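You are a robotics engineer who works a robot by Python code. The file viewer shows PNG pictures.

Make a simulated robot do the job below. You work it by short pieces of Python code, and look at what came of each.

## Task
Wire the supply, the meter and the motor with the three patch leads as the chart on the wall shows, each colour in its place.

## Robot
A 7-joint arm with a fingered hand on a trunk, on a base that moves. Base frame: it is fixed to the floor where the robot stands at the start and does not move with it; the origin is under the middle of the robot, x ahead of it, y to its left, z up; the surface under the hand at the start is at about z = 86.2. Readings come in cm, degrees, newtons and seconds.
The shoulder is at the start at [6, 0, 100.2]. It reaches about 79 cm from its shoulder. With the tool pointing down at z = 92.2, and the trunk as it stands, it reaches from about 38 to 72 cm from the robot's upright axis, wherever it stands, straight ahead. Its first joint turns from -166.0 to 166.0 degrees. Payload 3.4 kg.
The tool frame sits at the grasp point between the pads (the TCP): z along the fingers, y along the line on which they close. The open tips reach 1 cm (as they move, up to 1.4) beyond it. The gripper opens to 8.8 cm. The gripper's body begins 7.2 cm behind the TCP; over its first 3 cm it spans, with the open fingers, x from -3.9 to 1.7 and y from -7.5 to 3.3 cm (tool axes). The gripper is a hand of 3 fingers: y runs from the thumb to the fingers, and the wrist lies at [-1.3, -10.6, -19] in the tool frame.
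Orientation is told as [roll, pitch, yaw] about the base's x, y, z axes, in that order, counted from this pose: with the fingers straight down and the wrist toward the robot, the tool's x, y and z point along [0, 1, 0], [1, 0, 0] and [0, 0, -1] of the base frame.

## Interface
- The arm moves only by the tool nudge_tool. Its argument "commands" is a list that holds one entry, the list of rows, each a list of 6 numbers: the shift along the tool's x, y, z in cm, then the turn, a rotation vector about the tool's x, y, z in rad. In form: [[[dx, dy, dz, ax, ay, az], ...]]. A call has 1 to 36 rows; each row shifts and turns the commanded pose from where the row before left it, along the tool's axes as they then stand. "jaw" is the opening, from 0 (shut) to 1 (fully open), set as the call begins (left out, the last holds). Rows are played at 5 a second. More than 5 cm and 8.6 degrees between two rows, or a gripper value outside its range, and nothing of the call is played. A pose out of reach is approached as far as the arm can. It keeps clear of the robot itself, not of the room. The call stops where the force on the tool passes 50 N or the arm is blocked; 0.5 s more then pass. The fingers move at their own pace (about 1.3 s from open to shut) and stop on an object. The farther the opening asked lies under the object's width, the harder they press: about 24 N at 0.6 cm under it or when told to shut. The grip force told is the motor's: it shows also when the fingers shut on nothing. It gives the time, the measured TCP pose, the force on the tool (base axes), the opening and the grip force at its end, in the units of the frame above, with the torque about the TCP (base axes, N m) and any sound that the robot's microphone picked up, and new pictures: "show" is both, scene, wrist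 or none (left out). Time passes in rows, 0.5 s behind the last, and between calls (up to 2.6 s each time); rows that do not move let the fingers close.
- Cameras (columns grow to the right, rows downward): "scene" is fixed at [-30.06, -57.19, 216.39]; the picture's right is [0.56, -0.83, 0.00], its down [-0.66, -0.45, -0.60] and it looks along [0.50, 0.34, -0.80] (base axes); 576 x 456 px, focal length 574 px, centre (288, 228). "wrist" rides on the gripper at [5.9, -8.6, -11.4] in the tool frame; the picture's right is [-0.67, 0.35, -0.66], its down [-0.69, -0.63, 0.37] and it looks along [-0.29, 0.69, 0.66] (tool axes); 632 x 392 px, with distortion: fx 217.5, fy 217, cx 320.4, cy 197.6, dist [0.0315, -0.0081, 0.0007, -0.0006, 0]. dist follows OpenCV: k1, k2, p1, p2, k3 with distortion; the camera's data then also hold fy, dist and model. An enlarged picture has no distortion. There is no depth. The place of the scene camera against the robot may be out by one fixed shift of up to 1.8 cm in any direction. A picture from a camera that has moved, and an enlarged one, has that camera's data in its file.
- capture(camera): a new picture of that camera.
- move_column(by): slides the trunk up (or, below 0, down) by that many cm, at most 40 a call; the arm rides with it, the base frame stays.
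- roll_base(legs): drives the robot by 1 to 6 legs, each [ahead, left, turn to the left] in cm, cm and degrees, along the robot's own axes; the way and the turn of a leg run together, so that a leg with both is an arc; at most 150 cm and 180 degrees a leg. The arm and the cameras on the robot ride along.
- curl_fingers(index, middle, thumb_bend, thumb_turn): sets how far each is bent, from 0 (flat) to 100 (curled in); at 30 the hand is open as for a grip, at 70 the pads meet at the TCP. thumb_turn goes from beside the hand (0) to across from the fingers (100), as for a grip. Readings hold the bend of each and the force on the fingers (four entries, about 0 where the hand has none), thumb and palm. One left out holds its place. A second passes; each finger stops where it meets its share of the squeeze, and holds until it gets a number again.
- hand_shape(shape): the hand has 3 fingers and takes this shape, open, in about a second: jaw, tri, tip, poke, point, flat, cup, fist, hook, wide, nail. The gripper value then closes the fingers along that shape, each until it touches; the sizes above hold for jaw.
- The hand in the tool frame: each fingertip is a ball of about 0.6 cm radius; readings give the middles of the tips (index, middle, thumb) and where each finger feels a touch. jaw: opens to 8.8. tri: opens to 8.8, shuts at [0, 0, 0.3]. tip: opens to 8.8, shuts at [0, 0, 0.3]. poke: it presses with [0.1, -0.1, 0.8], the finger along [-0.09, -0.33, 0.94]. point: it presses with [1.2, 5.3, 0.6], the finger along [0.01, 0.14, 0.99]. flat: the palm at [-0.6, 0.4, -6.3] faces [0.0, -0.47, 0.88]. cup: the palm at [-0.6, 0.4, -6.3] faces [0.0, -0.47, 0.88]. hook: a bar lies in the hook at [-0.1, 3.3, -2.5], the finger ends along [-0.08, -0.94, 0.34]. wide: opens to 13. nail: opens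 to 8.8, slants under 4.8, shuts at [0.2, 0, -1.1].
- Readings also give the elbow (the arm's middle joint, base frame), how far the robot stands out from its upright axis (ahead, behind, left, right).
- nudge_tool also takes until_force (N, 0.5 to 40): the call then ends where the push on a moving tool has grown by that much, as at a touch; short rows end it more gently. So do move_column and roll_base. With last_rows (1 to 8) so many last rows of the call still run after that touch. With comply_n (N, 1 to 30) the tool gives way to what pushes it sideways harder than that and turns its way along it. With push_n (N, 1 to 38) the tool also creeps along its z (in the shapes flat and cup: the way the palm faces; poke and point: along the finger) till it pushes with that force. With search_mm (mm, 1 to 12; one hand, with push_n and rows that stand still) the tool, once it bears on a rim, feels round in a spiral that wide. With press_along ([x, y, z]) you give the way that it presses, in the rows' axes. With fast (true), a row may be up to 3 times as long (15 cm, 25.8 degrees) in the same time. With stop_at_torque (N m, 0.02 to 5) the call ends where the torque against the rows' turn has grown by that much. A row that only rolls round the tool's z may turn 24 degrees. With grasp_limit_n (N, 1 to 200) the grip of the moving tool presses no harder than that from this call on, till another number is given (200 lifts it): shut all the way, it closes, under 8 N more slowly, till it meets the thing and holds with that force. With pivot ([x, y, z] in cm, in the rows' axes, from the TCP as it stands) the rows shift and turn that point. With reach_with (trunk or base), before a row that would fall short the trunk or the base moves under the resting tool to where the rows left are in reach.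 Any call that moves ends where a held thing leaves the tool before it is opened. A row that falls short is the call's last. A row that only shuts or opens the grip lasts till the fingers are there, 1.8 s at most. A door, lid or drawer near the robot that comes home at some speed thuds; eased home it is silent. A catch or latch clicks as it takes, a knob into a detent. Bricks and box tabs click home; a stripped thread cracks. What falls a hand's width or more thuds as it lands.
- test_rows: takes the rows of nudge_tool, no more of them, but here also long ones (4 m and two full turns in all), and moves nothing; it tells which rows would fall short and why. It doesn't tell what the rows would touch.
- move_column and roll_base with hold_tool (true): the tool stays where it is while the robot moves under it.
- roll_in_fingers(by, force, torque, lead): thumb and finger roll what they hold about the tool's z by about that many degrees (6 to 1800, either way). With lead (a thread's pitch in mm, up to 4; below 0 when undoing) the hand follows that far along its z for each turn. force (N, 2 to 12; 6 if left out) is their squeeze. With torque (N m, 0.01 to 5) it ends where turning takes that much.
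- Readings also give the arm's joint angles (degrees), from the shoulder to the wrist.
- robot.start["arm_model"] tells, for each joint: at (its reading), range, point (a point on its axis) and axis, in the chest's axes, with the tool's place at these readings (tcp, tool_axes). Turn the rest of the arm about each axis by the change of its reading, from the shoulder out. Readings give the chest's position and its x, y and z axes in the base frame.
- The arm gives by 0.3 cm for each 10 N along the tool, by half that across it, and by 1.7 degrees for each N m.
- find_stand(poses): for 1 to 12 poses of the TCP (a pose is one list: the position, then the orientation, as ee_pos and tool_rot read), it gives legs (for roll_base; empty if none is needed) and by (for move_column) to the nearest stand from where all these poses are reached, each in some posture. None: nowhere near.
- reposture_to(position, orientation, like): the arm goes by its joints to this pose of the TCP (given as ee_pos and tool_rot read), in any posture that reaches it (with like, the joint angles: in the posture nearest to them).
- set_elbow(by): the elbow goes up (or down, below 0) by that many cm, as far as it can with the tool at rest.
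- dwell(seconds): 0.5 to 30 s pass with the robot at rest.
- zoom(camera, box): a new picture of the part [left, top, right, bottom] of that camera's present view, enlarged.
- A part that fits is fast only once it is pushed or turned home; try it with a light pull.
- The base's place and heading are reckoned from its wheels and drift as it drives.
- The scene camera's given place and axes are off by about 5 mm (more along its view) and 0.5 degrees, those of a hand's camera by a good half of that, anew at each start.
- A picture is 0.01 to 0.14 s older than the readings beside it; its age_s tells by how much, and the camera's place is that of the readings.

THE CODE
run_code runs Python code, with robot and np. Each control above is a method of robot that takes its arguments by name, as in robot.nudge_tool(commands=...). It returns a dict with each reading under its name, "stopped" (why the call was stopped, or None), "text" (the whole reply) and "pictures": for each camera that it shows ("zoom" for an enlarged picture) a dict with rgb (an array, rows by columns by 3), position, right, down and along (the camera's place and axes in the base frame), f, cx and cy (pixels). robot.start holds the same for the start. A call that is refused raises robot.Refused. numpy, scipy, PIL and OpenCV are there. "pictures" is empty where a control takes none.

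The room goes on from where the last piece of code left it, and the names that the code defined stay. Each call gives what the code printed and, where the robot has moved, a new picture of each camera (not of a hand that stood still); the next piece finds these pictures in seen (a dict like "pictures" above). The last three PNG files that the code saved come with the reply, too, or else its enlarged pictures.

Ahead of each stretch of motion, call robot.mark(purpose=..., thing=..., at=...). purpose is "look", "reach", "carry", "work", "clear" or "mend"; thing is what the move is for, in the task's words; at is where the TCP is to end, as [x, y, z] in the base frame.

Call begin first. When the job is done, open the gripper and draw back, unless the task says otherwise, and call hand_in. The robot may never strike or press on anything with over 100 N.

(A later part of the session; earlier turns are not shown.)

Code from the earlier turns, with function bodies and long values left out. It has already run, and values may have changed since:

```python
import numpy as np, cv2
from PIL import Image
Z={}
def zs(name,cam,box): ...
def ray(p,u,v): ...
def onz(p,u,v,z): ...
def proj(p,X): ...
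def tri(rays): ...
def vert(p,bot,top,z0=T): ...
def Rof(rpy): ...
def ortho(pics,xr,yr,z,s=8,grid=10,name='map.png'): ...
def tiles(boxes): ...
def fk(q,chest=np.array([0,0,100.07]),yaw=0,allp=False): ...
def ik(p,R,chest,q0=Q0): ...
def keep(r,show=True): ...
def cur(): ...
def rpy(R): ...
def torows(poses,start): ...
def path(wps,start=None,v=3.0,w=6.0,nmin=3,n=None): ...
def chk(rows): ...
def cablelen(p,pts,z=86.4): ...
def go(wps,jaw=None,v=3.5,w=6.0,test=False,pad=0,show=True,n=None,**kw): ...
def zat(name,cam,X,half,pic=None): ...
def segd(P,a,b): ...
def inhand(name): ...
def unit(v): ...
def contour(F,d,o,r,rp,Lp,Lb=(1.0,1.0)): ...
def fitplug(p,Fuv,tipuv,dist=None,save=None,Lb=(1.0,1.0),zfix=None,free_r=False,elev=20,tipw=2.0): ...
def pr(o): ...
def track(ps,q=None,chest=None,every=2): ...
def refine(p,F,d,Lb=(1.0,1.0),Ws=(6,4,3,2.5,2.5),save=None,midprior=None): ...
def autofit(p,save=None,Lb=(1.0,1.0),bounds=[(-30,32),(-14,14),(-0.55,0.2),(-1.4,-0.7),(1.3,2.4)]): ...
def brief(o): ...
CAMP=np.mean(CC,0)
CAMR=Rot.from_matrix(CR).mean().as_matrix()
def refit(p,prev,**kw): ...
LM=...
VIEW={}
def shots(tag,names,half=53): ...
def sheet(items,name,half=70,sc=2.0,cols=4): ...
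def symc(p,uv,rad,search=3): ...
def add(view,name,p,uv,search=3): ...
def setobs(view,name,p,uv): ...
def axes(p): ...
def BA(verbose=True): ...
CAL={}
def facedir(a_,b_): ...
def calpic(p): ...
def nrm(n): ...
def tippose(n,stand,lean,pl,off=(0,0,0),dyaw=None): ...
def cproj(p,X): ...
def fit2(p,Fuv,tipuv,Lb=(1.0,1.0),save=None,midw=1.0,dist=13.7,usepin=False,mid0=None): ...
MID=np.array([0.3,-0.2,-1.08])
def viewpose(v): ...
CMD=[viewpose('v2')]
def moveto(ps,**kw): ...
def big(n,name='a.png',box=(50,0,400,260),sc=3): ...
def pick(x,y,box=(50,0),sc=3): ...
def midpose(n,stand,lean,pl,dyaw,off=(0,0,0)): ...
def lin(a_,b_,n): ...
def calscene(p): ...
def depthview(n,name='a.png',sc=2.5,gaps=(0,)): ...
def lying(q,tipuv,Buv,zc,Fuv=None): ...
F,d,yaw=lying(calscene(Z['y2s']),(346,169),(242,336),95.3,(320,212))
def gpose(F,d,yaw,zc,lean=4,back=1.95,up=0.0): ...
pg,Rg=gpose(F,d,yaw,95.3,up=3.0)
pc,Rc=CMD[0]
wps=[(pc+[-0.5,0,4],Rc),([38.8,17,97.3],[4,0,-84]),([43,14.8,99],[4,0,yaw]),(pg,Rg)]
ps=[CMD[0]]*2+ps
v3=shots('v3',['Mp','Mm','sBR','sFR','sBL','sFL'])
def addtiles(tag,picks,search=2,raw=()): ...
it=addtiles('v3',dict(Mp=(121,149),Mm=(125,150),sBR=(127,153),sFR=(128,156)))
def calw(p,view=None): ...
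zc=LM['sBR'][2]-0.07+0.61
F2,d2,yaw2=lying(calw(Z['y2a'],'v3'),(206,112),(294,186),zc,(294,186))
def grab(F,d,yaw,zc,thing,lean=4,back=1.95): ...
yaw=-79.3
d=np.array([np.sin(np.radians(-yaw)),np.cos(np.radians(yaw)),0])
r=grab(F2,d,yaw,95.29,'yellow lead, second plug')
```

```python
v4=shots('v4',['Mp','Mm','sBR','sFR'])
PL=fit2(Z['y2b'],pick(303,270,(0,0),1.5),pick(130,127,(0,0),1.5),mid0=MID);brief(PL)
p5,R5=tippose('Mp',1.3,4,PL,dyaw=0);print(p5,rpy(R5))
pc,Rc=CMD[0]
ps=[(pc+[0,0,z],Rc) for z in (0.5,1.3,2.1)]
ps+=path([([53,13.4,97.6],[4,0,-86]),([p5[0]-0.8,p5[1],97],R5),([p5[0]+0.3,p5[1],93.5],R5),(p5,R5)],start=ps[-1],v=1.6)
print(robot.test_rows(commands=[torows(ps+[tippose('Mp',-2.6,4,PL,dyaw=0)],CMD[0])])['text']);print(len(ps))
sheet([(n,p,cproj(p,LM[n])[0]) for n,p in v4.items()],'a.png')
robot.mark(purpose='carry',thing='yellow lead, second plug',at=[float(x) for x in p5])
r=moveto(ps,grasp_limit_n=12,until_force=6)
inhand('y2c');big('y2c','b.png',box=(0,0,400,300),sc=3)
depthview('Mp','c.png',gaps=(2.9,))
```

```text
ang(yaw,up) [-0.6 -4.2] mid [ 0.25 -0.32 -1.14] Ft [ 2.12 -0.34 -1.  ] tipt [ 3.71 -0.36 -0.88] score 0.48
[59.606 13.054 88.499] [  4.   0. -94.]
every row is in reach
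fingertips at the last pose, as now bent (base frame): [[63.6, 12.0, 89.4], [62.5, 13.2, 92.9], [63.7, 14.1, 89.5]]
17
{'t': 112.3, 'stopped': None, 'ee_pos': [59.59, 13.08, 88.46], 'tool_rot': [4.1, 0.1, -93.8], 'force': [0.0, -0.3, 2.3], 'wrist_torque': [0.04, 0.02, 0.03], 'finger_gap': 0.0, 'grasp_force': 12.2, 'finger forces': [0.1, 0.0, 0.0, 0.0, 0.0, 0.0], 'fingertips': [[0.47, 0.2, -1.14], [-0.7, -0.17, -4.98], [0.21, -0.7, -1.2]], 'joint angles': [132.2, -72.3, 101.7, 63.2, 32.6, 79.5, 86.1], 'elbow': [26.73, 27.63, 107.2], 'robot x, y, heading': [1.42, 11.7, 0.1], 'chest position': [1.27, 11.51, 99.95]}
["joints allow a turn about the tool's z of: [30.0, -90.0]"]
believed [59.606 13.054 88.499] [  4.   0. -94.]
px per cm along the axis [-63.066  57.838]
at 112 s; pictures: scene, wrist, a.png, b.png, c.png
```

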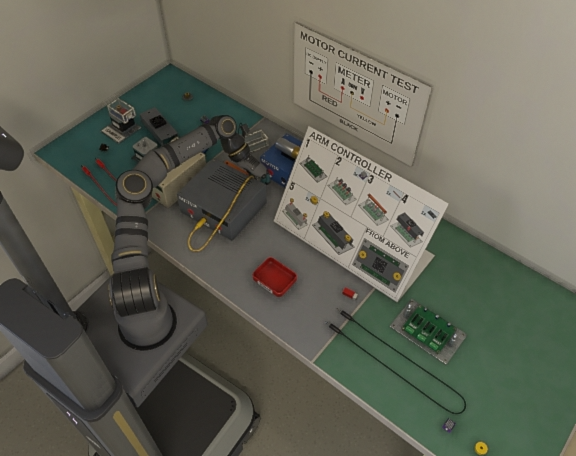

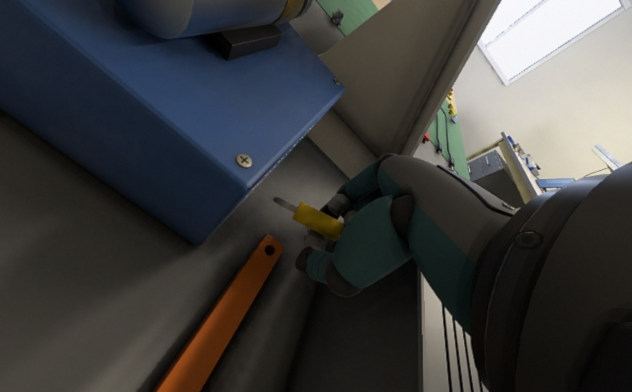

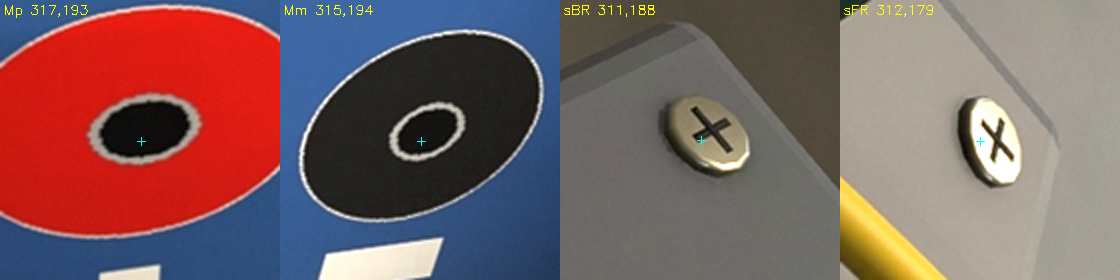

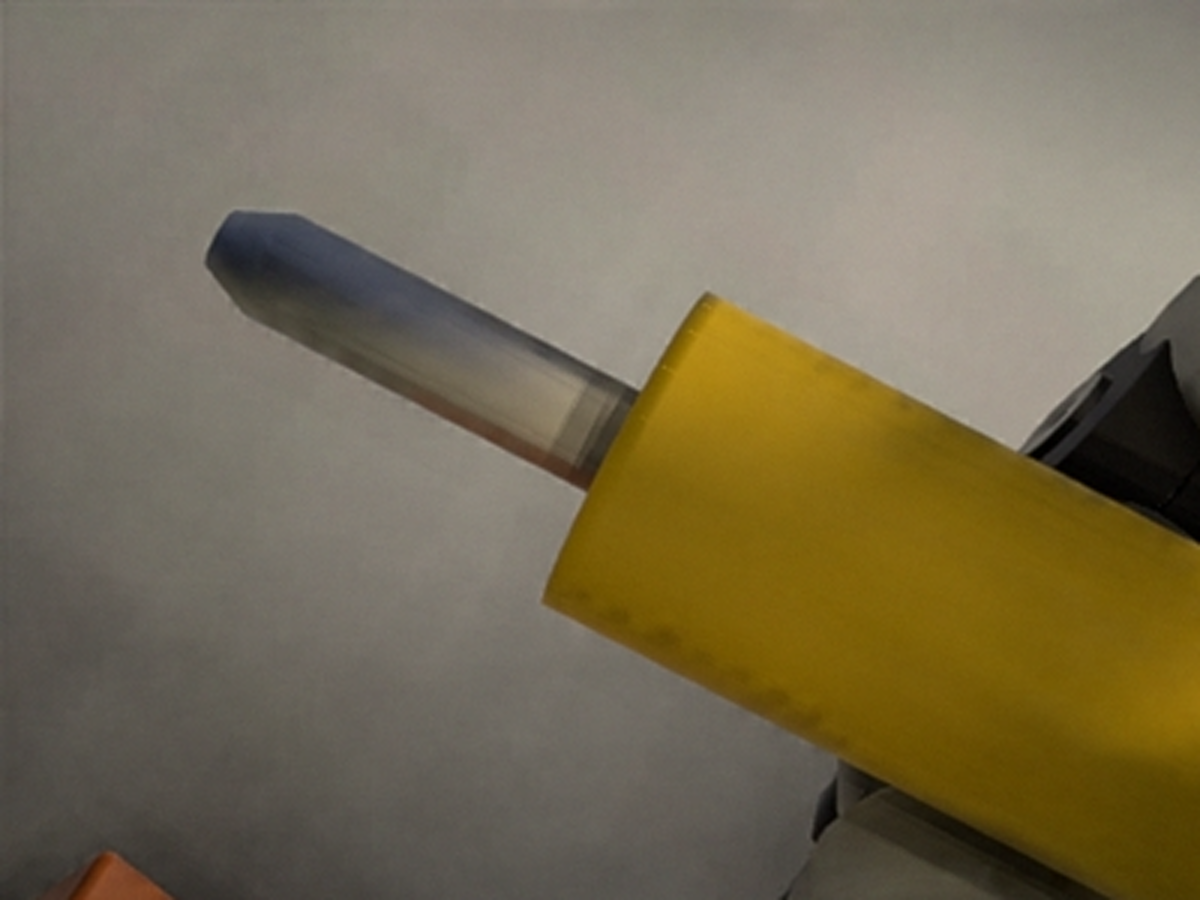

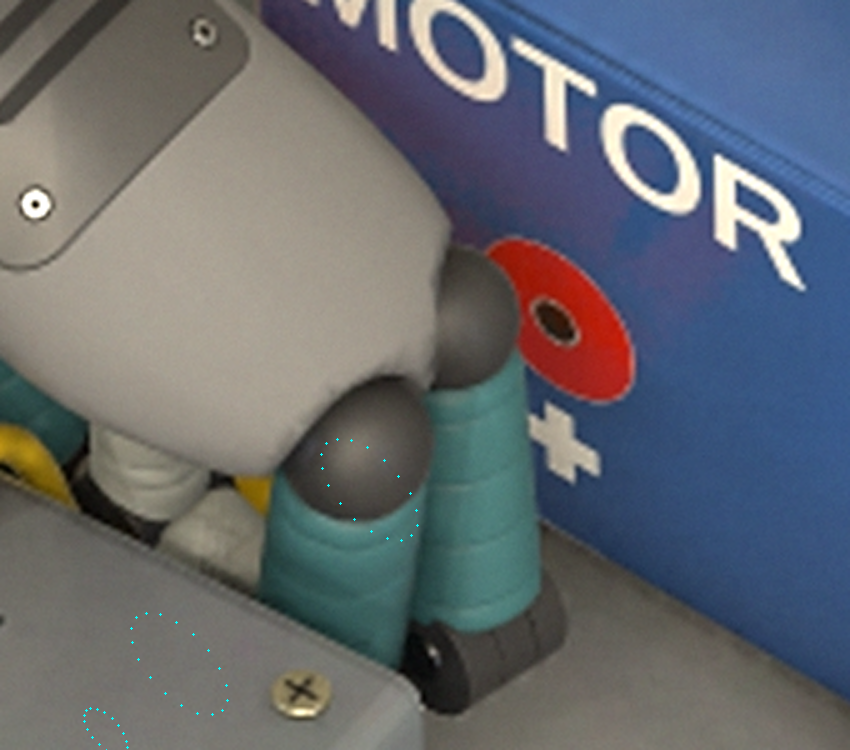

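```python
zs('y2d','wrist',[250,160,410,300]);big('y2d','a.png',box=(0,0,632,389),sc=1.8)
zs('s','scene',[215,140,295,203]);big('s','b.png',box=(0,0,576,456),sc=1.8)
zs('s2','scene',[175,160,275,260]);big('s2','c.png',box=(0,0,576,456),sc=1.5)
o_=fit2(Z['y2c'],pick(626,448,(0,0)),pick(220,237,(0,0)),dist=12.8,Lb=(1.3,1.3));brief(o_)
```

```text
ang(yaw,up) [-18.   -1.3] mid [ 0.25  0.27 -1.64] Ft [ 2.45 -0.44 -1.59] tipt [ 3.97 -0.94 -1.55] score 0.58
at 112 s; pictures: a.png, b.png, c.png
```

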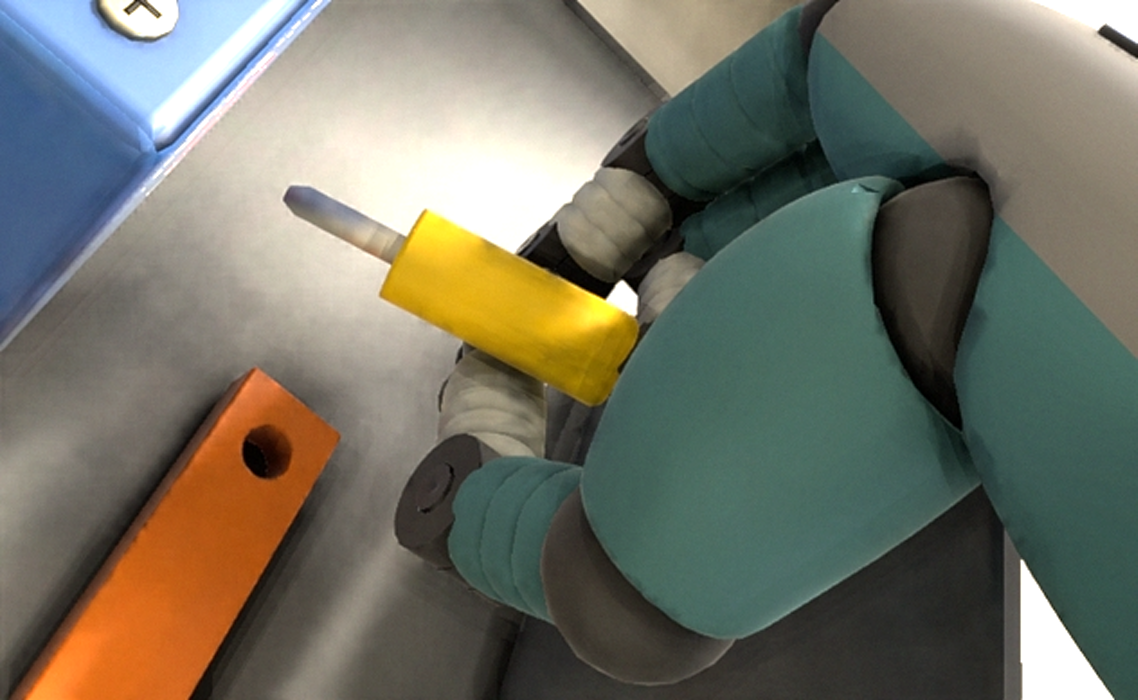

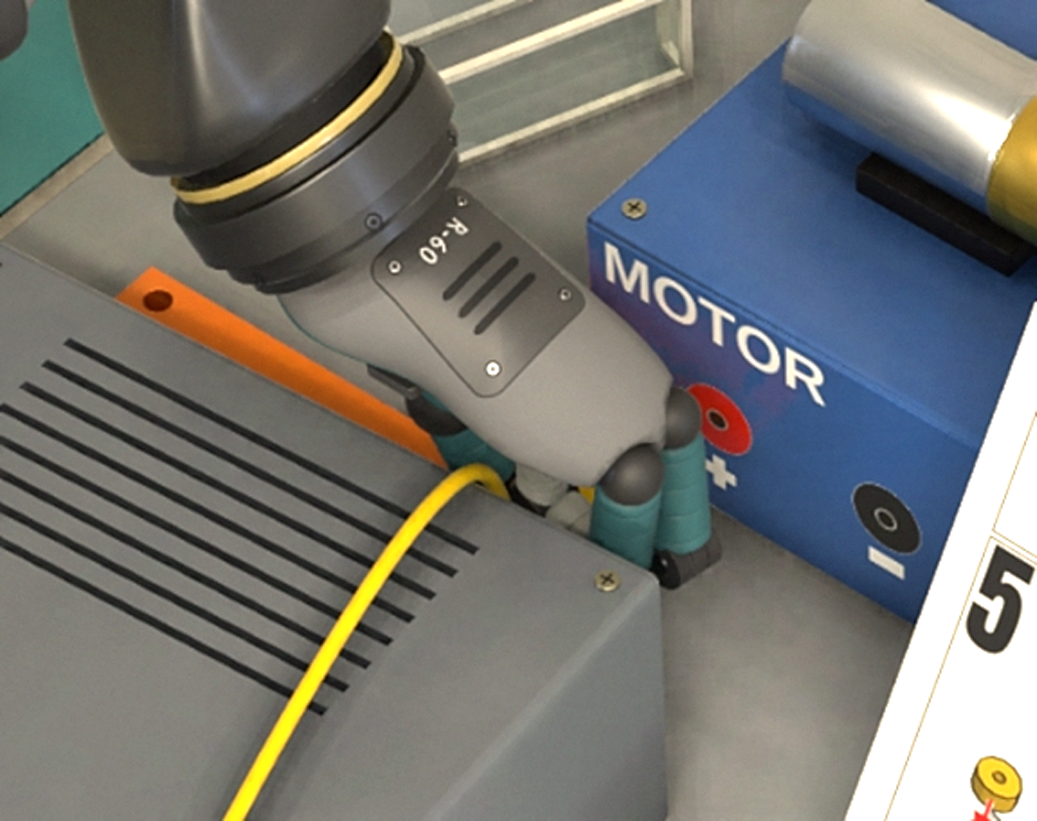

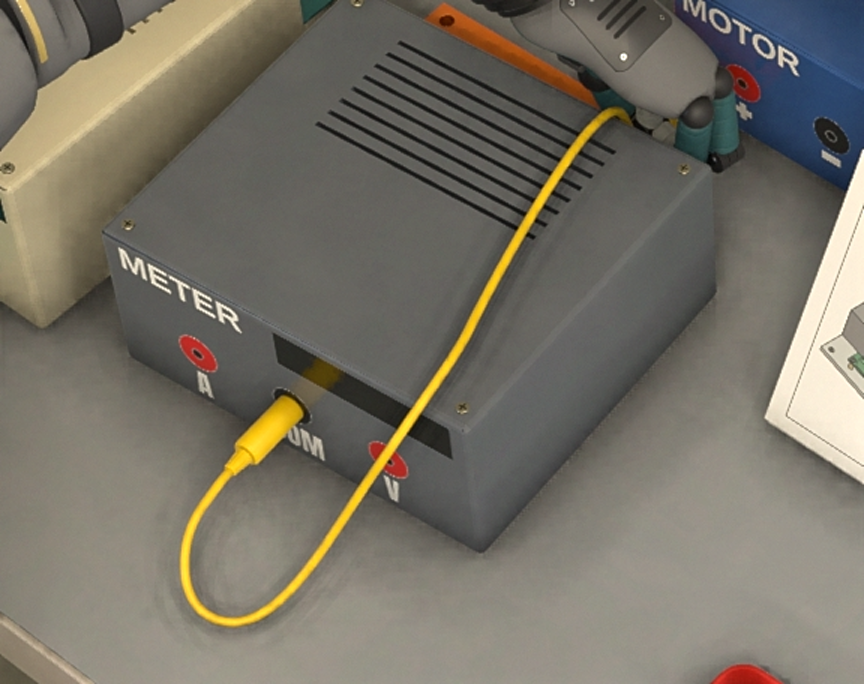

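```python
r=keep(robot.dwell(seconds=0.5))
q=calscene(Z['s'])
print('lid back edge',onz(q,300,282,94.7),onz(q,364,319,94.7),onz(q,100,177,94.7))
print('cable at edge',onz(q,250,268,95.0))
q=calscene(Z['s2'])
for uv in [(152,312),(137,331),(127,355),(123,380)]: print(onz(q,*uv,89.5))
Image.fromarray(cv2.resize(Z['y1ls']['rgb'][250:456,300:500],None,fx=4,fy=4,interpolation=cv2.INTER_CUBIC)).save('a.png')
zs('s3','scene',[180,212,228,250]);big('s3','b.png',box=(0,0,576,456),sc=1.5)
```

```text
{'t': 112.8, 'stopped': None, 'ee_pos': [59.58, 13.08, 88.46], 'tool_rot': [4.1, 0.1, -93.8], 'force': [-0.3, -0.5, 3.0], 'wrist_torque': [0.01, 0.01, 0.04], 'finger_gap': 0.0, 'grasp_force': 11.8, 'finger forces': [0.1, 0.1, 0.1, 0.1, 0.0, 0.0], 'fingertips': [[0.47, 0.2, -1.14], [-0.7, -0.17, -4.98], [0.18, -0.66, -1.17]], 'joint angles': [132.2, -72.3, 101.7, 63.3, 32.7, 79.5, 86.1], 'elbow': [26.42, 27.51, 107.32], 'robot x, y, heading': [1.42, 11.7, 0.1], 'chest position': [1.27, 11.51, 99.95]}
['mean force: [-0.35, -0.05, 2.28]']
lid back edge [56.45  11.972 94.7  ] [56.287  8.73  94.7  ] [56.502 22.048 94.7  ]
cable at edge [55.721 13.887 95.   ]
[35.476 18.197 89.5  ]
[33.841 18.021 89.5  ]
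[32.105 17.354 89.5  ]
[30.539 16.352 89.5  ]
at 113 s; pictures: scene, wrist, a.png, b.png
```

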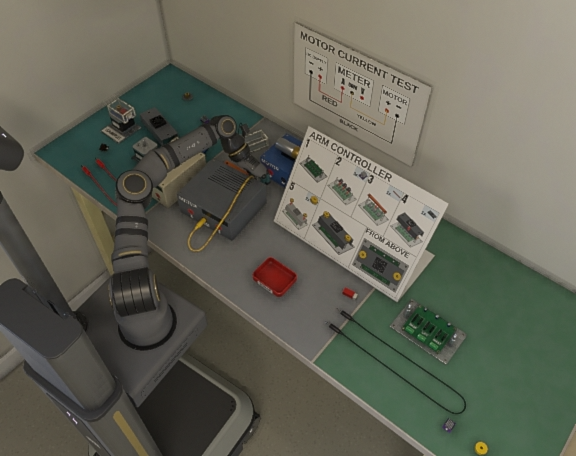

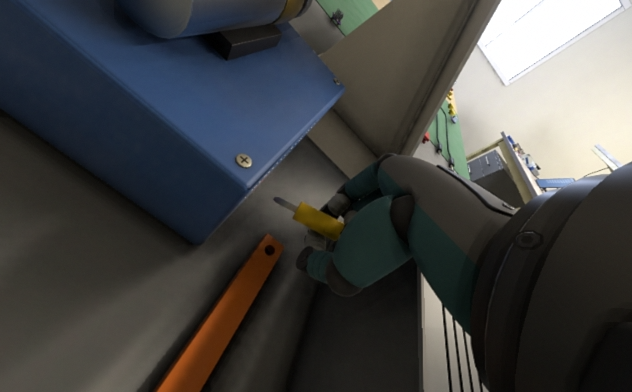

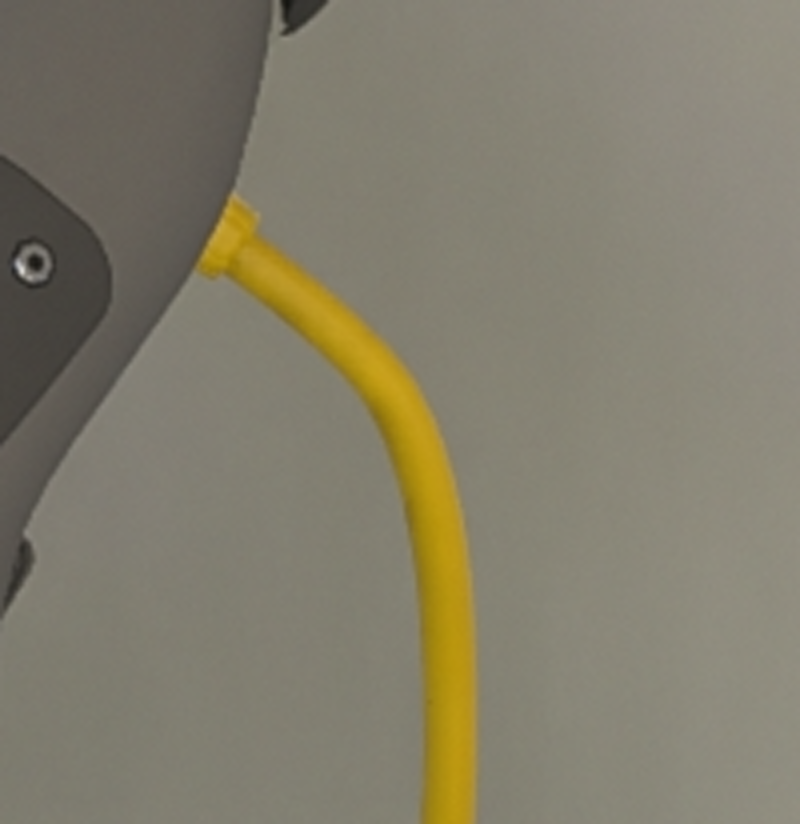

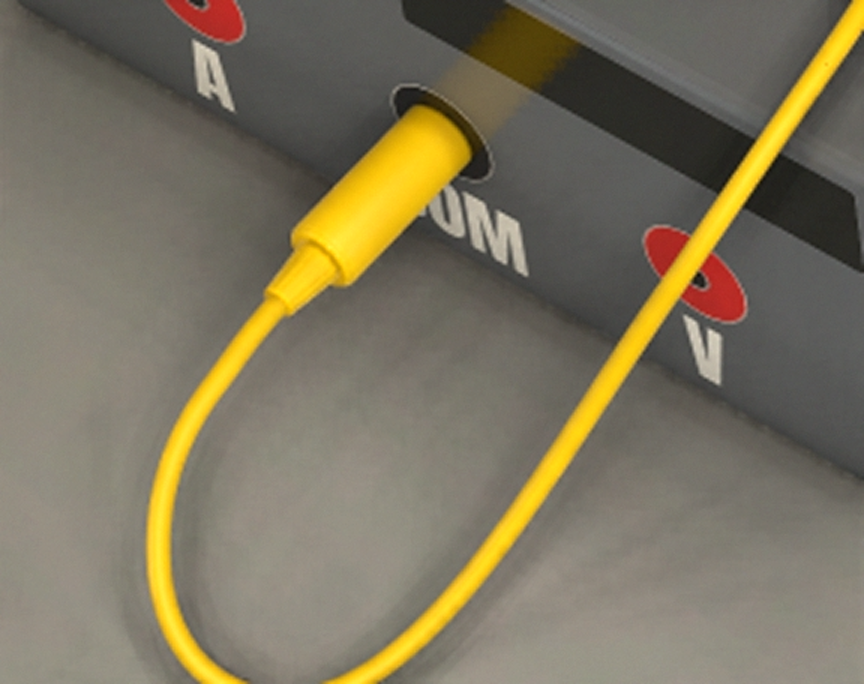

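```python
p=Z['y1ps'];pc,Rc=p['tcp'];q=calscene(p)
def onx(uv,x):
    o,d_=ray(q,*uv);o=Rc.T@(o-pc);d_=Rc.T@d_;return o+d_*(x-o[0])/d_[0]
print('view dir in tool',Rc.T@ray(q,300,250)[1],'px/cm',q['f']/np.linalg.norm(pc-q['position']))
ref=onx((318,180),2.05);print('F',ref);offs=np.array([0,0.0,-1.45])-np.r_[0,ref[1:]]
for n,uv,x in [('thumb IP',(233,232),0.3),('thumb MCP',(254,328),0.3),('thumb mid',(310,362),0.3),('thumb CMC',(357,392),0.3),('idx DIP',(357,160),0.5),('idx PIP',(417,186),0.7),('idx MCP',(449,298),1.1),('mid DIP',(320,258),-0.7),('mid PIP',(365,203),-0.8),('mid tip',(343,302),-0.7)]:
    print(n,onx(uv,x)+offs)
o_=fit2(Z['y2c'],pick(626,448,(0,0)),pick(220,237,(0,0)),dist=13.6,Lb=(1.3,1.3));brief(o_)
big('y1ps','a.png',box=(180,120,500,456),sc=3)
q=calw(Z['y2a'],'v3')
w=robot.capture(camera='wrist')['pictures']['wrist'];w['tcp']=cur();wq=calw(w)
print('bar end',onz(wq,268,235,87.0),onz(wq,285,246,87.0),'poster support',onz(wq,330,112,86.4),onz(wq,375,157,86.4),onz(wq,312,131,86.3),onz(wq,347,176,86.3))
```

```text
view dir in tool [-0.884  0.434  0.173] px/cm 28.195712464359115
F [ 2.05  -0.08  -1.509]
thumb IP [ 0.3   -2.773 -1.411]
thumb MCP [ 0.3   -3.867 -4.428]
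thumb mid [ 0.3   -2.729 -6.185]
thumb CMC [ 0.3   -1.789 -7.719]
idx DIP [ 0.5    2.423 -1.077]
idx PIP [ 0.7    3.797 -2.702]
idx MCP [ 1.1    2.532 -6.473]
mid DIP [-0.7    0.003 -3.158]
mid PIP [-0.8    2.555 -2.17 ]
mid tip [-0.7   -0.075 -4.759]
ang(yaw,up) [ -8.2 -15.6] mid [ 0.25  0.01 -2.01] Ft [ 2.35 -0.29 -1.42] tipt [ 3.88 -0.51 -0.99] score 0.46
bar end [61.945 14.138 87.   ] [60.484 14.085 87.   ] poster support [63.011 -5.752 86.4  ] [54.193 -5.709 86.4  ] [63.494  0.147 86.3  ] [57.334  1.991 86.3  ]
at 113 s; pictures: a.png
```

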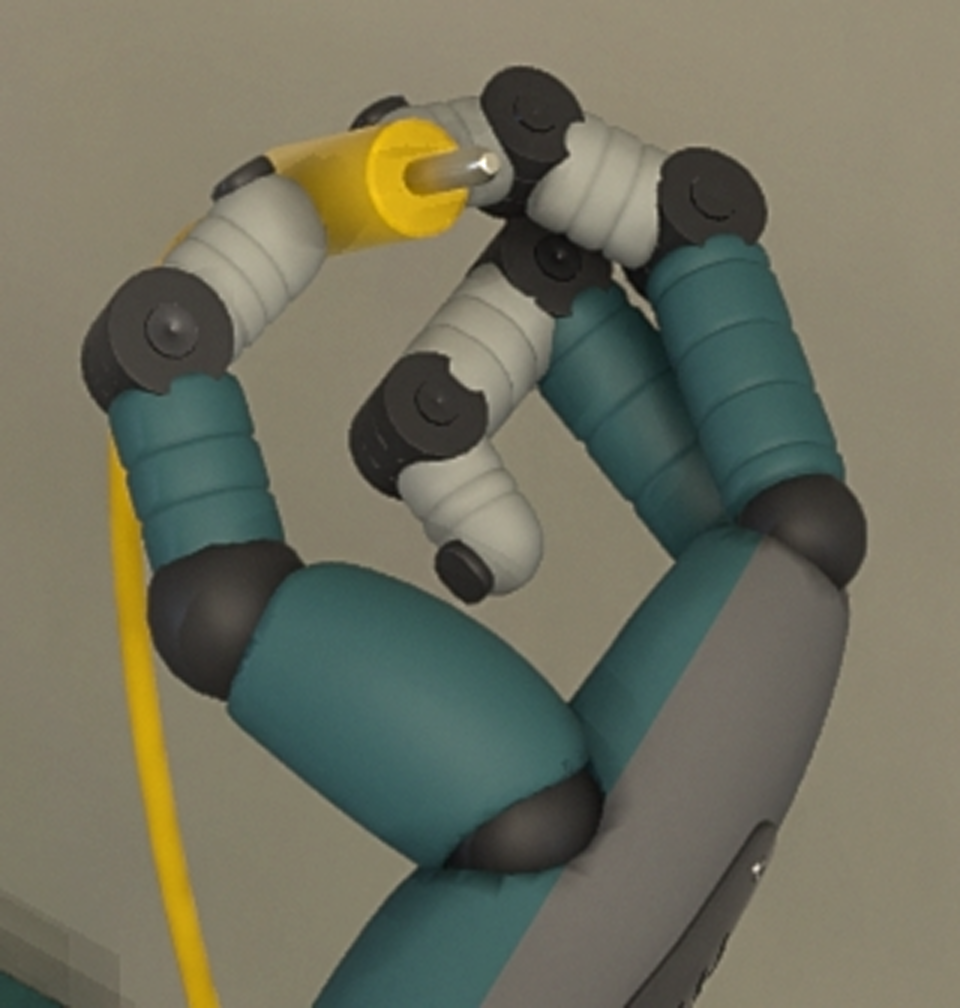

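```python
pc,Rc=CMD[0]
wps=[(pc+[-0.2,0,4.5],[7,0,-94]),([58.3,13.3,96.2],[12,0,-94]),([55,14,96.6],[12,0,-92]),([51,14.5,95.3],[8,0,-90])]
ps=path(wps,start=CMD[0],v=1.0);print(len(ps))
robot.mark(purpose='mend',thing='yellow lead, second plug',at=[51,14.5,95.3])
r=moveto(ps)
zs('y2e','wrist',[230,150,410,310]);big('y2e','a.png',box=(0,0,632,389),sc=1.5)
zs('s','scene',[190,150,290,240]);big('s','b.png',box=(0,0,576,456),sc=1.5)
```

```text
18
{'t': 114.6, 'stopped': 'stopped in row 7: the held thing left the tool; the commanded pose is now the measured one', 'ee_pos': [59.51, 13.11, 92.35], 'tool_rot': [6.5, 0.3, -93.8], 'force': [0.8, 0.2, -0.5], 'wrist_torque': [-0.03, -0.01, 0.01], 'finger_gap': 0.0, 'grasp_force': 8.2, 'finger forces': [0.1, 0.0, 0.1, 0.1, 0.1, 0.0], 'fingertips': [[0.47, 0.2, -1.14], [-0.71, -0.24, -4.98], [0.12, -0.59, -1.05]], 'joint angles': [130.3, -68.8, 98.6, 64.4, 31.7, 80.4, 85.1], 'elbow': [25.91, 28.05, 109.07], 'robot x, y, heading': [1.42, 11.7, 0.1], 'chest position': [1.32, 11.5, 99.95]}
["joints allow a turn about the tool's z of: [30.0, -90.0]", 'stopped in row 7: the held thing left the tool; the commanded pose is now the measured one']
believed [59.51 13.11 92.35] [  6.5   0.3 -93.8]
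at 115 s; pictures: scene, wrist, a.png, b.png
```

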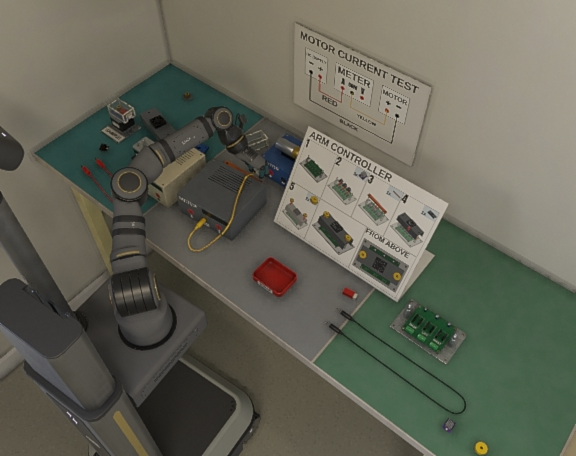

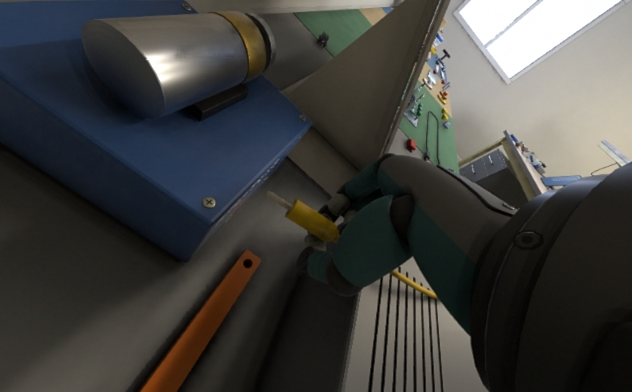

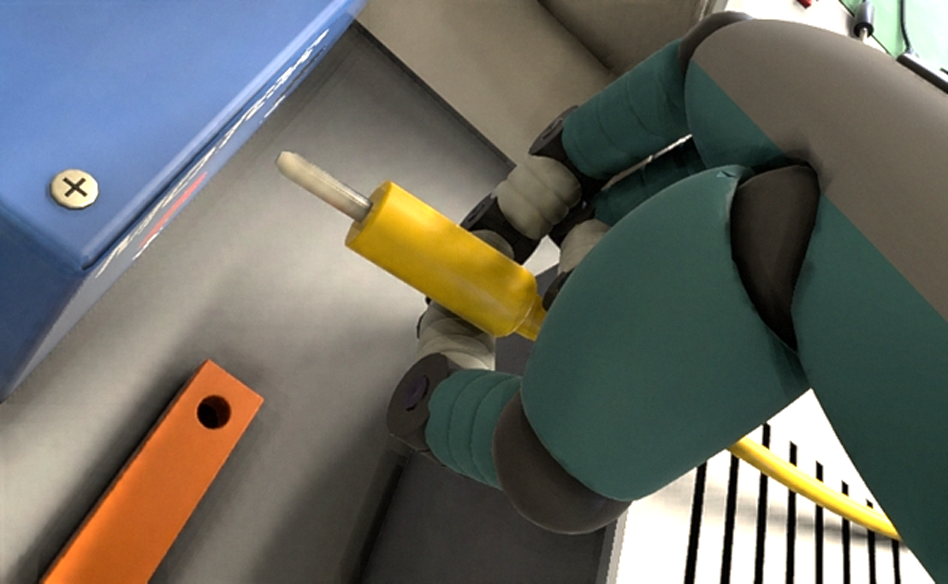

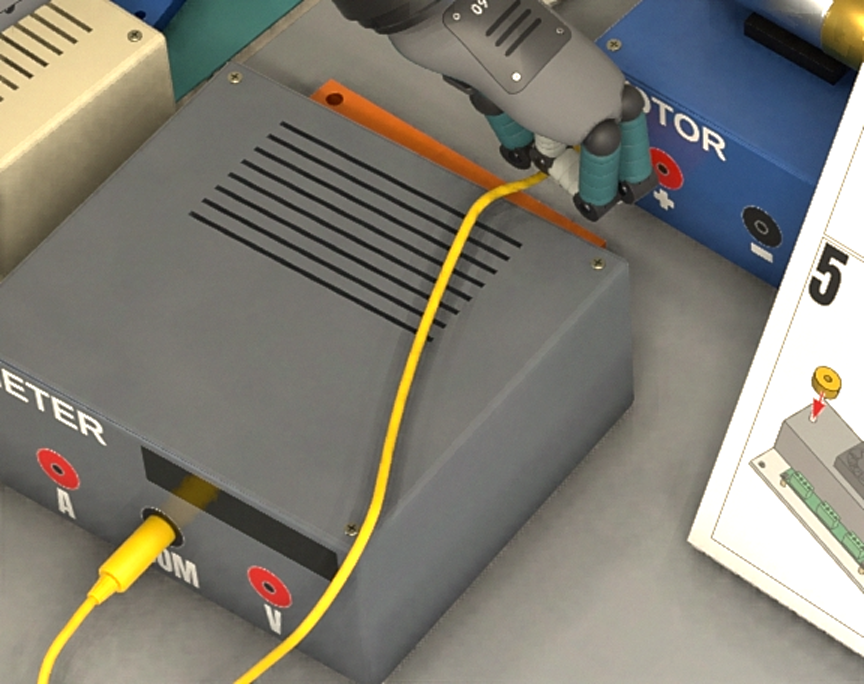

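```python
pc,Rc=CMD[0]
wps=[([59.6,13.6,97],[12,0,-92]),([58,15.5,101],[18,0,-84]),([53.5,18.5,100.5],[18,0,-72]),([51,19.5,96],[12,0,-68])]
ps=path(wps,start=CMD[0],v=1.1);print(len(ps),robot.test_rows(commands=[torows(ps,CMD[0])])['text'])
robot.mark(purpose='mend',thing='yellow lead, second plug',at=[51,19.5,96])
r=moveto(ps)
zs('y2e','wrist',[230,150,410,310]);big('y2e','a.png',box=(0,0,632,389),sc=1.5)
zs('s','scene',[190,150,290,240]);big('s','b.png',box=(0,0,576,456),sc=1.5)
```

```text
21 every row is in reach
fingertips at the last pose, as now bent (base frame): [[51.1, 19.5, 97.2], [49.3, 19.1, 100.7], [50.6, 20.0, 97.2]]
{'t': 119.9, 'stopped': None, 'ee_pos': [50.96, 19.42, 96.08], 'tool_rot': [11.8, 0.0, -68.1], 'force': [-0.6, -0.1, -0.2], 'wrist_torque': [-0.01, -0.01, -0.03], 'finger_gap': 0.0, 'grasp_force': 11.8, 'finger forces': [0.1, 0.0, 0.1, 0.0, 0.0, 0.0], 'fingertips': [[0.47, 0.2, -1.14], [-0.71, -0.24, -4.98], [0.11, -0.63, -1.11]], 'joint angles': [91.5, -55.1, 86.3, 103.8, 27.9, 56.2, 66.7], 'elbow': [11.5, 32.46, 114.87], 'robot x, y, heading': [1.42, 11.7, 0.1], 'chest position': [1.25, 11.52, 99.95]}
["joints allow a turn about the tool's z of: [110.0, -70.0]"]
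believed [51.  19.5 96. ] [ 12.   0. -68.]
at 120 s; pictures: scene, wrist, a.png, b.png
```

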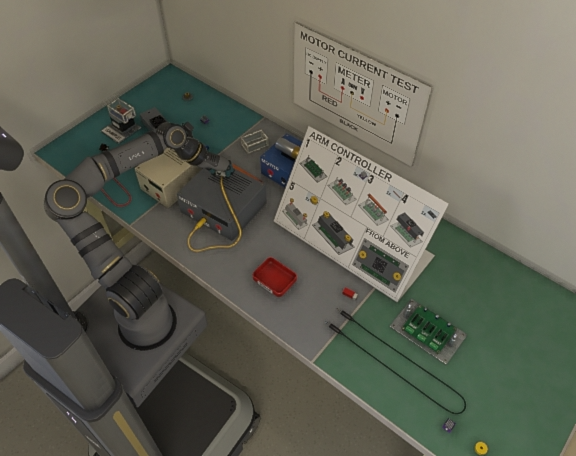

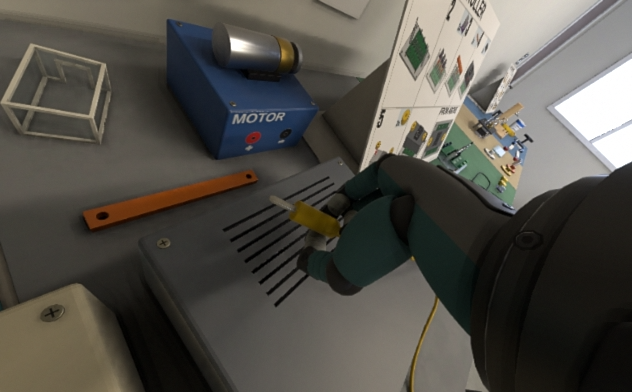

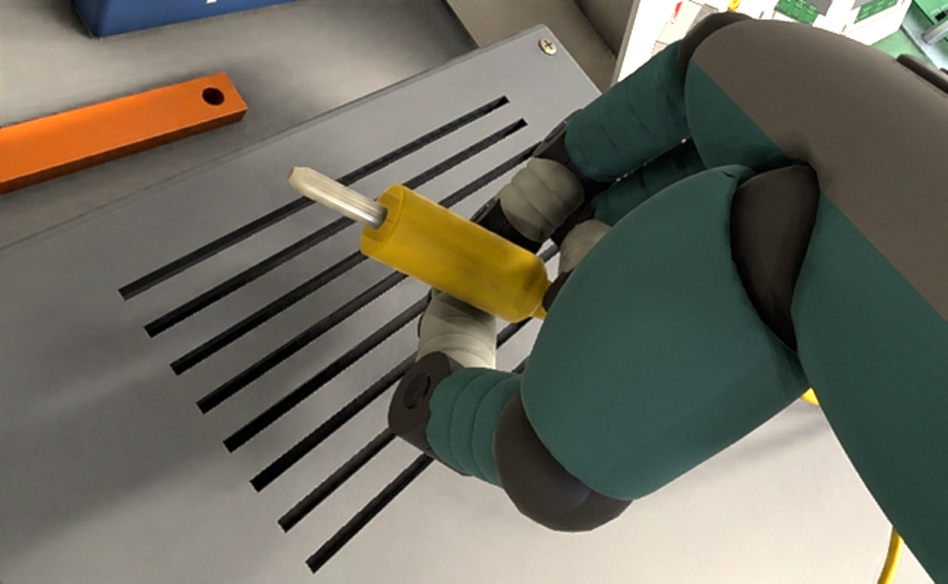

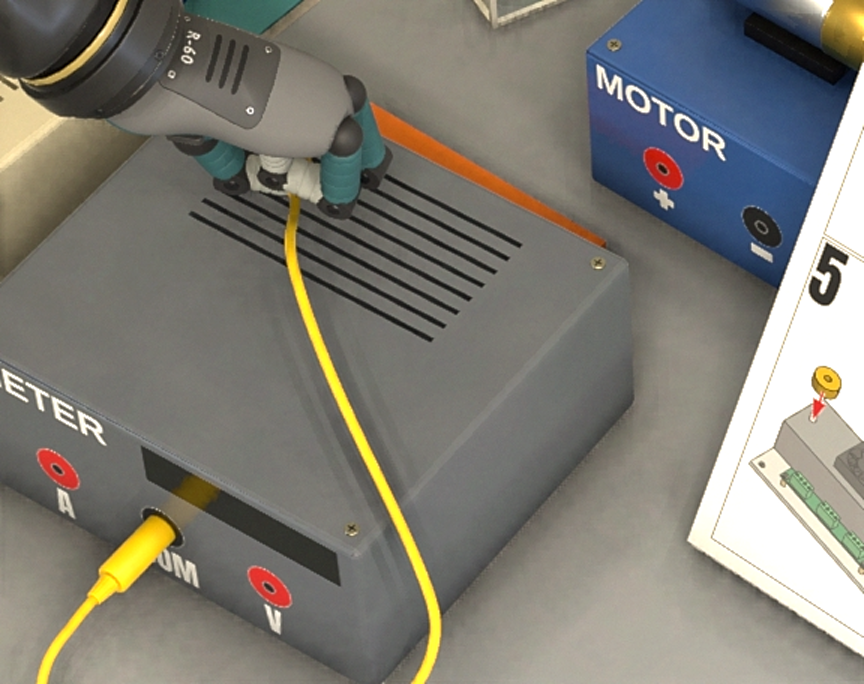

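```python
robot.mark(purpose='mend',thing='yellow lead, second plug',at=[51,19.5,94.5])
r=moveto(path([([51,19.5,94.5],[3,0,-64])],start=CMD[0],n=4))
r=keep(robot.nudge_tool(commands=[[[0]*6]*2],jaw=0.29))
z=zs('y2f','wrist',[250,170,370,262]);z['tcp']=cur();big('y2f','a.png',box=(0,0,632,389),sc=1.5)
zs('s','scene',[190,150,290,240]);big('s','b.png',box=(0,0,576,456),sc=1.5)
```

```text
{'t': 121.1, 'stopped': None, 'ee_pos': [50.98, 19.49, 94.67], 'tool_rot': [2.8, -0.2, -64.2], 'force': [-0.5, -0.1, -0.3], 'wrist_torque': [-0.01, 0.01, -0.01], 'finger_gap': 0.0, 'grasp_force': 11.9, 'finger forces': [0.0, 0.1, 0.0, 0.0, 0.0, 0.0], 'fingertips': [[0.47, 0.2, -1.14], [-0.71, -0.24, -4.98], [0.11, -0.63, -1.11]], 'joint angles': [96.8, -55.3, 91.2, 98.5, 25.2, 60.7, 61.7], 'elbow': [13.34, 32.42, 114.39], 'robot x, y, heading': [1.42, 11.7, 0.1], 'chest position': [1.25, 11.52, 99.95]}
["joints allow a turn about the tool's z of: [70.0, -70.0]"]
believed [51.  19.5 94.5] [  3.   0. -64.]
{'t': 122.3, 'stopped': None, 'ee_pos': [51.01, 19.51, 94.65], 'tool_rot': [2.9, -0.1, -64.3], 'force': [0.3, -0.3, 0.2], 'wrist_torque': [-0.02, 0.02, 0.03], 'finger_gap': 2.61, 'grasp_force': 0.1, 'finger forces': [0.0, 0.0, 0.0, 0.1, 0.0, 0.1], 'fingertips': [[0.06, 1.88, -1.15], [-0.67, -0.32, -4.05], [0.22, -1.93, -1.14]], 'joint angles': [96.8, -55.4, 91.3, 98.5, 25.2, 60.7, 61.8], 'elbow': [13.34, 32.42, 114.39], 'robot x, y, heading': [1.42, 11.7, 0.1], 'chest position': [1.26, 11.52, 99.95]}
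['mean force: [0.02, 0.05, -0.05]', "joints allow a turn about the tool's z of: [70.0, -70.0]"]
at 122 s; pictures: scene, wrist, a.png, b.png
```

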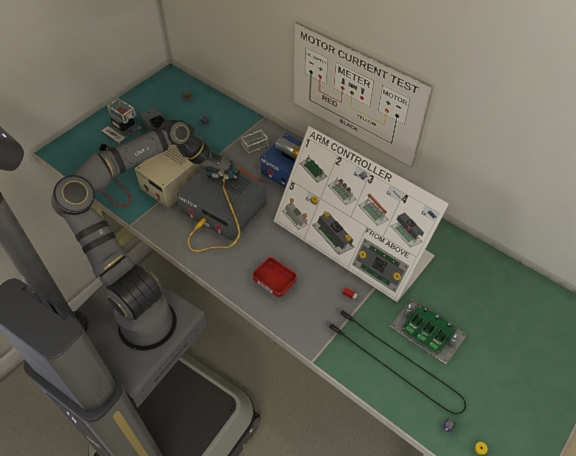

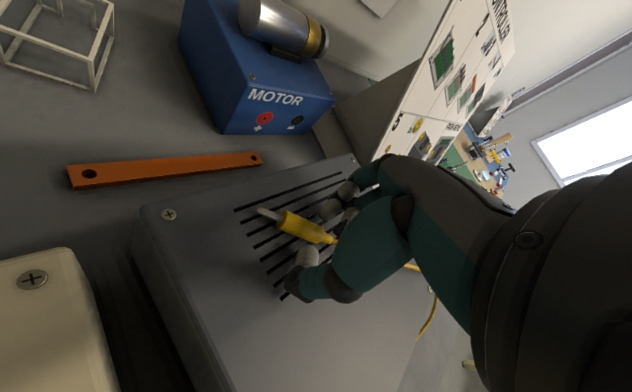

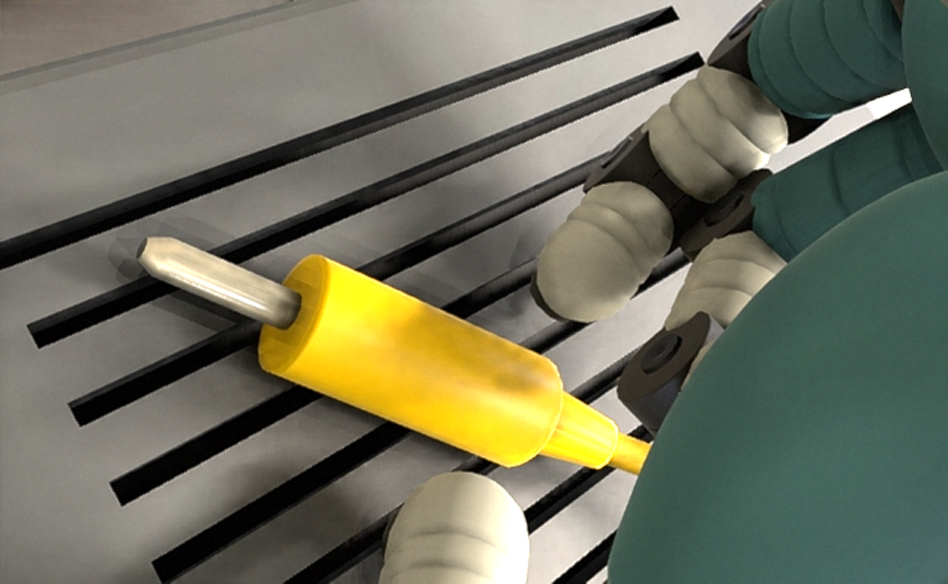

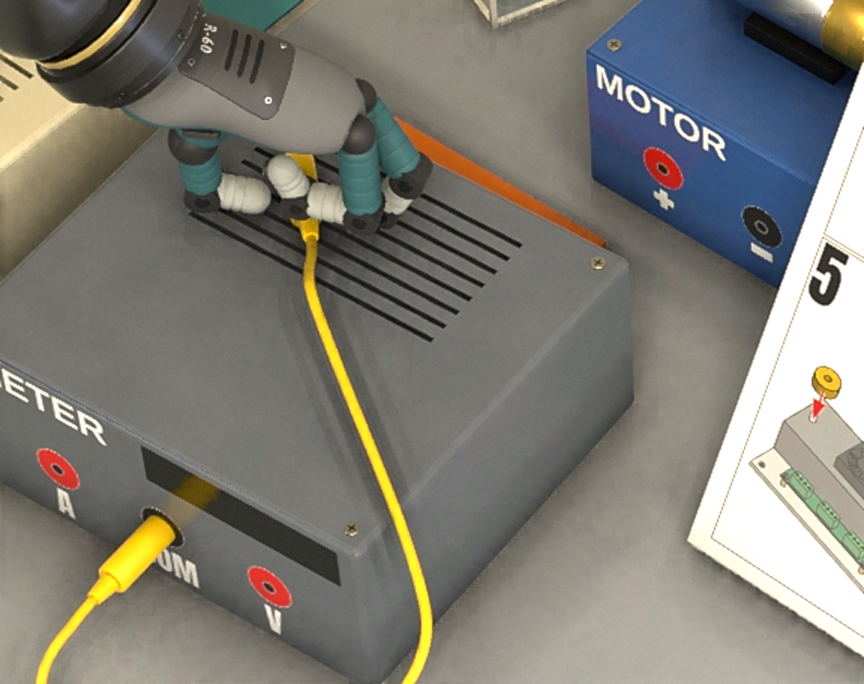

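```python
q=calw(Z['y2f'])
F2,d,yaw=lying(q,pick(142,252,(0,0),1.5),pick(612,446,(0,0),1.5),95.29,pick(291,315,(0,0),1.5))
qs=calscene(Z['s']);print('poster corner',onz(qs,689/1.5,541/1.5,86.2),'motor TL',onz(qs,587/1.5,51/1.5,93.7),'motor BL',onz(qs,594/1.5,181/1.5,86.2),'meter BR top',onz(qs,631/1.5,260/1.5,94.7))
print('poster TL',onz(calscene(Z['post']),156,26,113.2))
HAND=dict(tIP=([0.2,-2.9,-1.4],0.9),tMCP=([0.2,-3.9,-4.4],1.0),tmid=([0.2,-2.7,-6.2],1.45),iDIP=([0.5,2.3,-1.1],0.85),iPIP=([0.7,3.6,-2.7],0.9),iprox=([0.9,3.05,-4.6],0.8),iMCP=([1.1,2.5,-6.5],0.85),
 mPIP=([-0.8,2.5,-2.2],0.9),mprox=([-0.9,2.5,-4.5],0.8),mMCP=([-1.0,2.5,-6.5],0.85),mDIP=([-0.7,0,-3.1],0.85),palm1=([-1.4,0,-8],1.3),palm2=([-1.6,-3,-9.5],2.3),flange=([-1.3,-6.5,-12.5],3.6),cam=([6.1,-9.1,-11.9],1.9),wrist=([-1.3,-10.6,-19],5.5))
def boxd(P,org,yawd,dx,dy,top):
    a_=np.radians(yawd);Q=P-np.r_[org,0];u=Q[0]*np.cos(a_)+Q[1]*np.sin(a_);v=-Q[0]*np.sin(a_)+Q[1]*np.cos(a_)
    e=np.array([max(dx[0]-u,u-dx[1]),max(dy[0]-v,v-dy[1]),P[2]-top]);return np.linalg.norm(np.maximum(e,0))+min(e.max(),0)
def world(P):
    D=dict(meter=boxd(P,LM['COM'][:2],0.4,(0,17.1),(-9.5,9.5),94.7),motor=boxd(P,LM['Mp'][:2],-4.05,(0,12),(-10,4.9),93.7),supply=boxd(P,LM['Sp'][:2],-5.3,(0,17.5),(-3.5,8.5),95.4),
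      cyl=segd(P[None],np.array([69.8,5,96.4]),np.array([70.4,14.5,96.4]))[0]-2.1,poster=segd(P[None],np.array([52,3.2,86.2]),np.array([65.8,1.6,113.3]))[0]-0.3,table=P[2]-86.2)
    k=min(D,key=D.get);return D[k],k
def clear(ps,pl=None,show=True):
    worst={}
    for i,(p_,R_) in enumerate(ps):
        H=dict(HAND)
        if pl is not None: H.update(stub=(pl['Ft']-5.6*pl['dt'],0.16),relief=(pl['Ft']-4.1*pl['dt'],0.3),tip=(pl['tipt'],0.05))
        for n,(c,r_) in H.items():
            dd,k=world(p_+R_@np.array(c));dd-=r_
            if n not in worst or dd<worst[n][0]: worst[n]=(round(float(dd),2),k,i)
    print(sorted([(v,n) for n,v in worst.items()])[:7])
pl0=dict(Ft=np.array([2.15,-0.2,-1.0]),dt=np.array([1.,0,0]),tipt=np.array([3.75,-0.2,-1.0]),mid=np.array([0.25,-0.2,-1.0]),ang=np.array([0,0.]))
for ph in (0,10,15,20,25):
    P_=tippose('Mp',0.6,0,pl0,dyaw=ph);print(ph,P_[0],P_[0]+P_[1]@(pl0['Ft']-5.6*pl0['dt']));clear([P_],pl0)
for xy,yw in [((59.8,8.6),-62),((59.6,8.4),-70),((60,9),-66)]:
    clear([(np.array([*xy,z]),Rof([0,0,yw])) for z in np.arange(97,88.5,-0.5)],pl0)
```

```text
F [52.877 21.572 95.29 ] yaw -44.0 len 5.77
poster corner [52.005  3.032 86.2  ] motor TL [65.003 16.86  93.7  ] motor BL [65.005 16.83  86.2  ] meter BR top [56.366  8.567 94.7  ]
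poster TL [ 66.169   1.256 113.2  ]
0 [60.209 13.168 88.638] [56.781 13.608 89.638]
[((0.18, 'meter', 0), 'stub'), ((0.55, 'motor', 0), 'tip'), ((1.53, 'meter', 0), 'relief'), ((1.76, 'meter', 0), 'mMCP'), ((1.76, 'meter', 0), 'palm1'), ((1.87, 'meter', 0), 'mPIP'), ((1.87, 'meter', 0), 'mprox')]
10 [60.255 12.515 88.638] [56.803 12.353 89.638]
[((0.19, 'meter', 0), 'stub'), ((0.55, 'motor', 0), 'tip'), ((1.54, 'meter', 0), 'relief'), ((1.64, 'meter', 0), 'palm2'), ((1.79, 'meter', 0), 'palm1'), ((2.04, 'motor', 0), 'iPIP'), ((2.04, 'motor', 0), 'iprox')]
15 [60.321 12.194 88.638] [56.896 11.732 89.638]
[((0.28, 'meter', 0), 'stub'), ((0.55, 'motor', 0), 'tip'), ((1.56, 'meter', 0), 'palm2'), ((1.61, 'meter', 0), 'relief'), ((1.66, 'motor', 0), 'iPIP'), ((1.71, 'motor', 0), 'iprox'), ((1.86, 'meter', 0), 'palm1')]
20 [60.414 11.88  88.638] [57.042 11.121 89.638]
[((0.42, 'meter', 0), 'stub'), ((0.55, 'motor', 0), 'tip'), ((1.26, 'motor', 0), 'iPIP'), ((1.36, 'motor', 0), 'iprox'), ((1.5, 'meter', 0), 'palm2'), ((1.73, 'meter', 0), 'relief'), ((1.75, 'motor', 0), 'iMCP')]
25 [60.534 11.575 88.638] [57.242 10.526 89.638]
[((0.55, 'motor', 0), 'tip'), ((0.62, 'meter', 0), 'stub'), ((0.85, 'motor', 0), 'iPIP'), ((1.01, 'motor', 0), 'iprox'), ((1.46, 'meter', 0), 'palm2'), ((1.5, 'motor', 0), 'iMCP'), ((1.64, 'motor', 0), 'iDIP')]
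[((0.69, 'meter', 14), 'tMCP'), ((0.85, 'meter', 16), 'tmid'), ((1.03, 'motor', 12), 'iPIP'), ((1.25, 'motor', 16), 'iprox'), ((1.26, 'meter', 16), 'tIP'), ((1.3, 'meter', 16), 'stub'), ((1.31, 'motor', 9), 'tip')]
[((1.0, 'meter', 14), 'tMCP'), ((1.01, 'meter', 16), 'tmid'), ((1.03, 'meter', 7), 'stub'), ((1.1, 'meter', 16), 'relief'), ((1.23, 'motor', 16), 'tip'), ((1.44, 'meter', 16), 'tIP'), ((1.55, 'meter', 16), 'palm2')]
[((0.71, 'meter', 7), 'stub'), ((1.0, 'motor', 16), 'tip'), ((1.05, 'motor', 12), 'iPIP'), ((1.15, 'meter', 16), 'tMCP'), ((1.23, 'meter', 16), 'tmid'), ((1.24, 'motor', 16), 'iprox'), ((1.37, 'meter', 7), 'relief')]
at 122 s; pictures: none, as the robot has not moved
```

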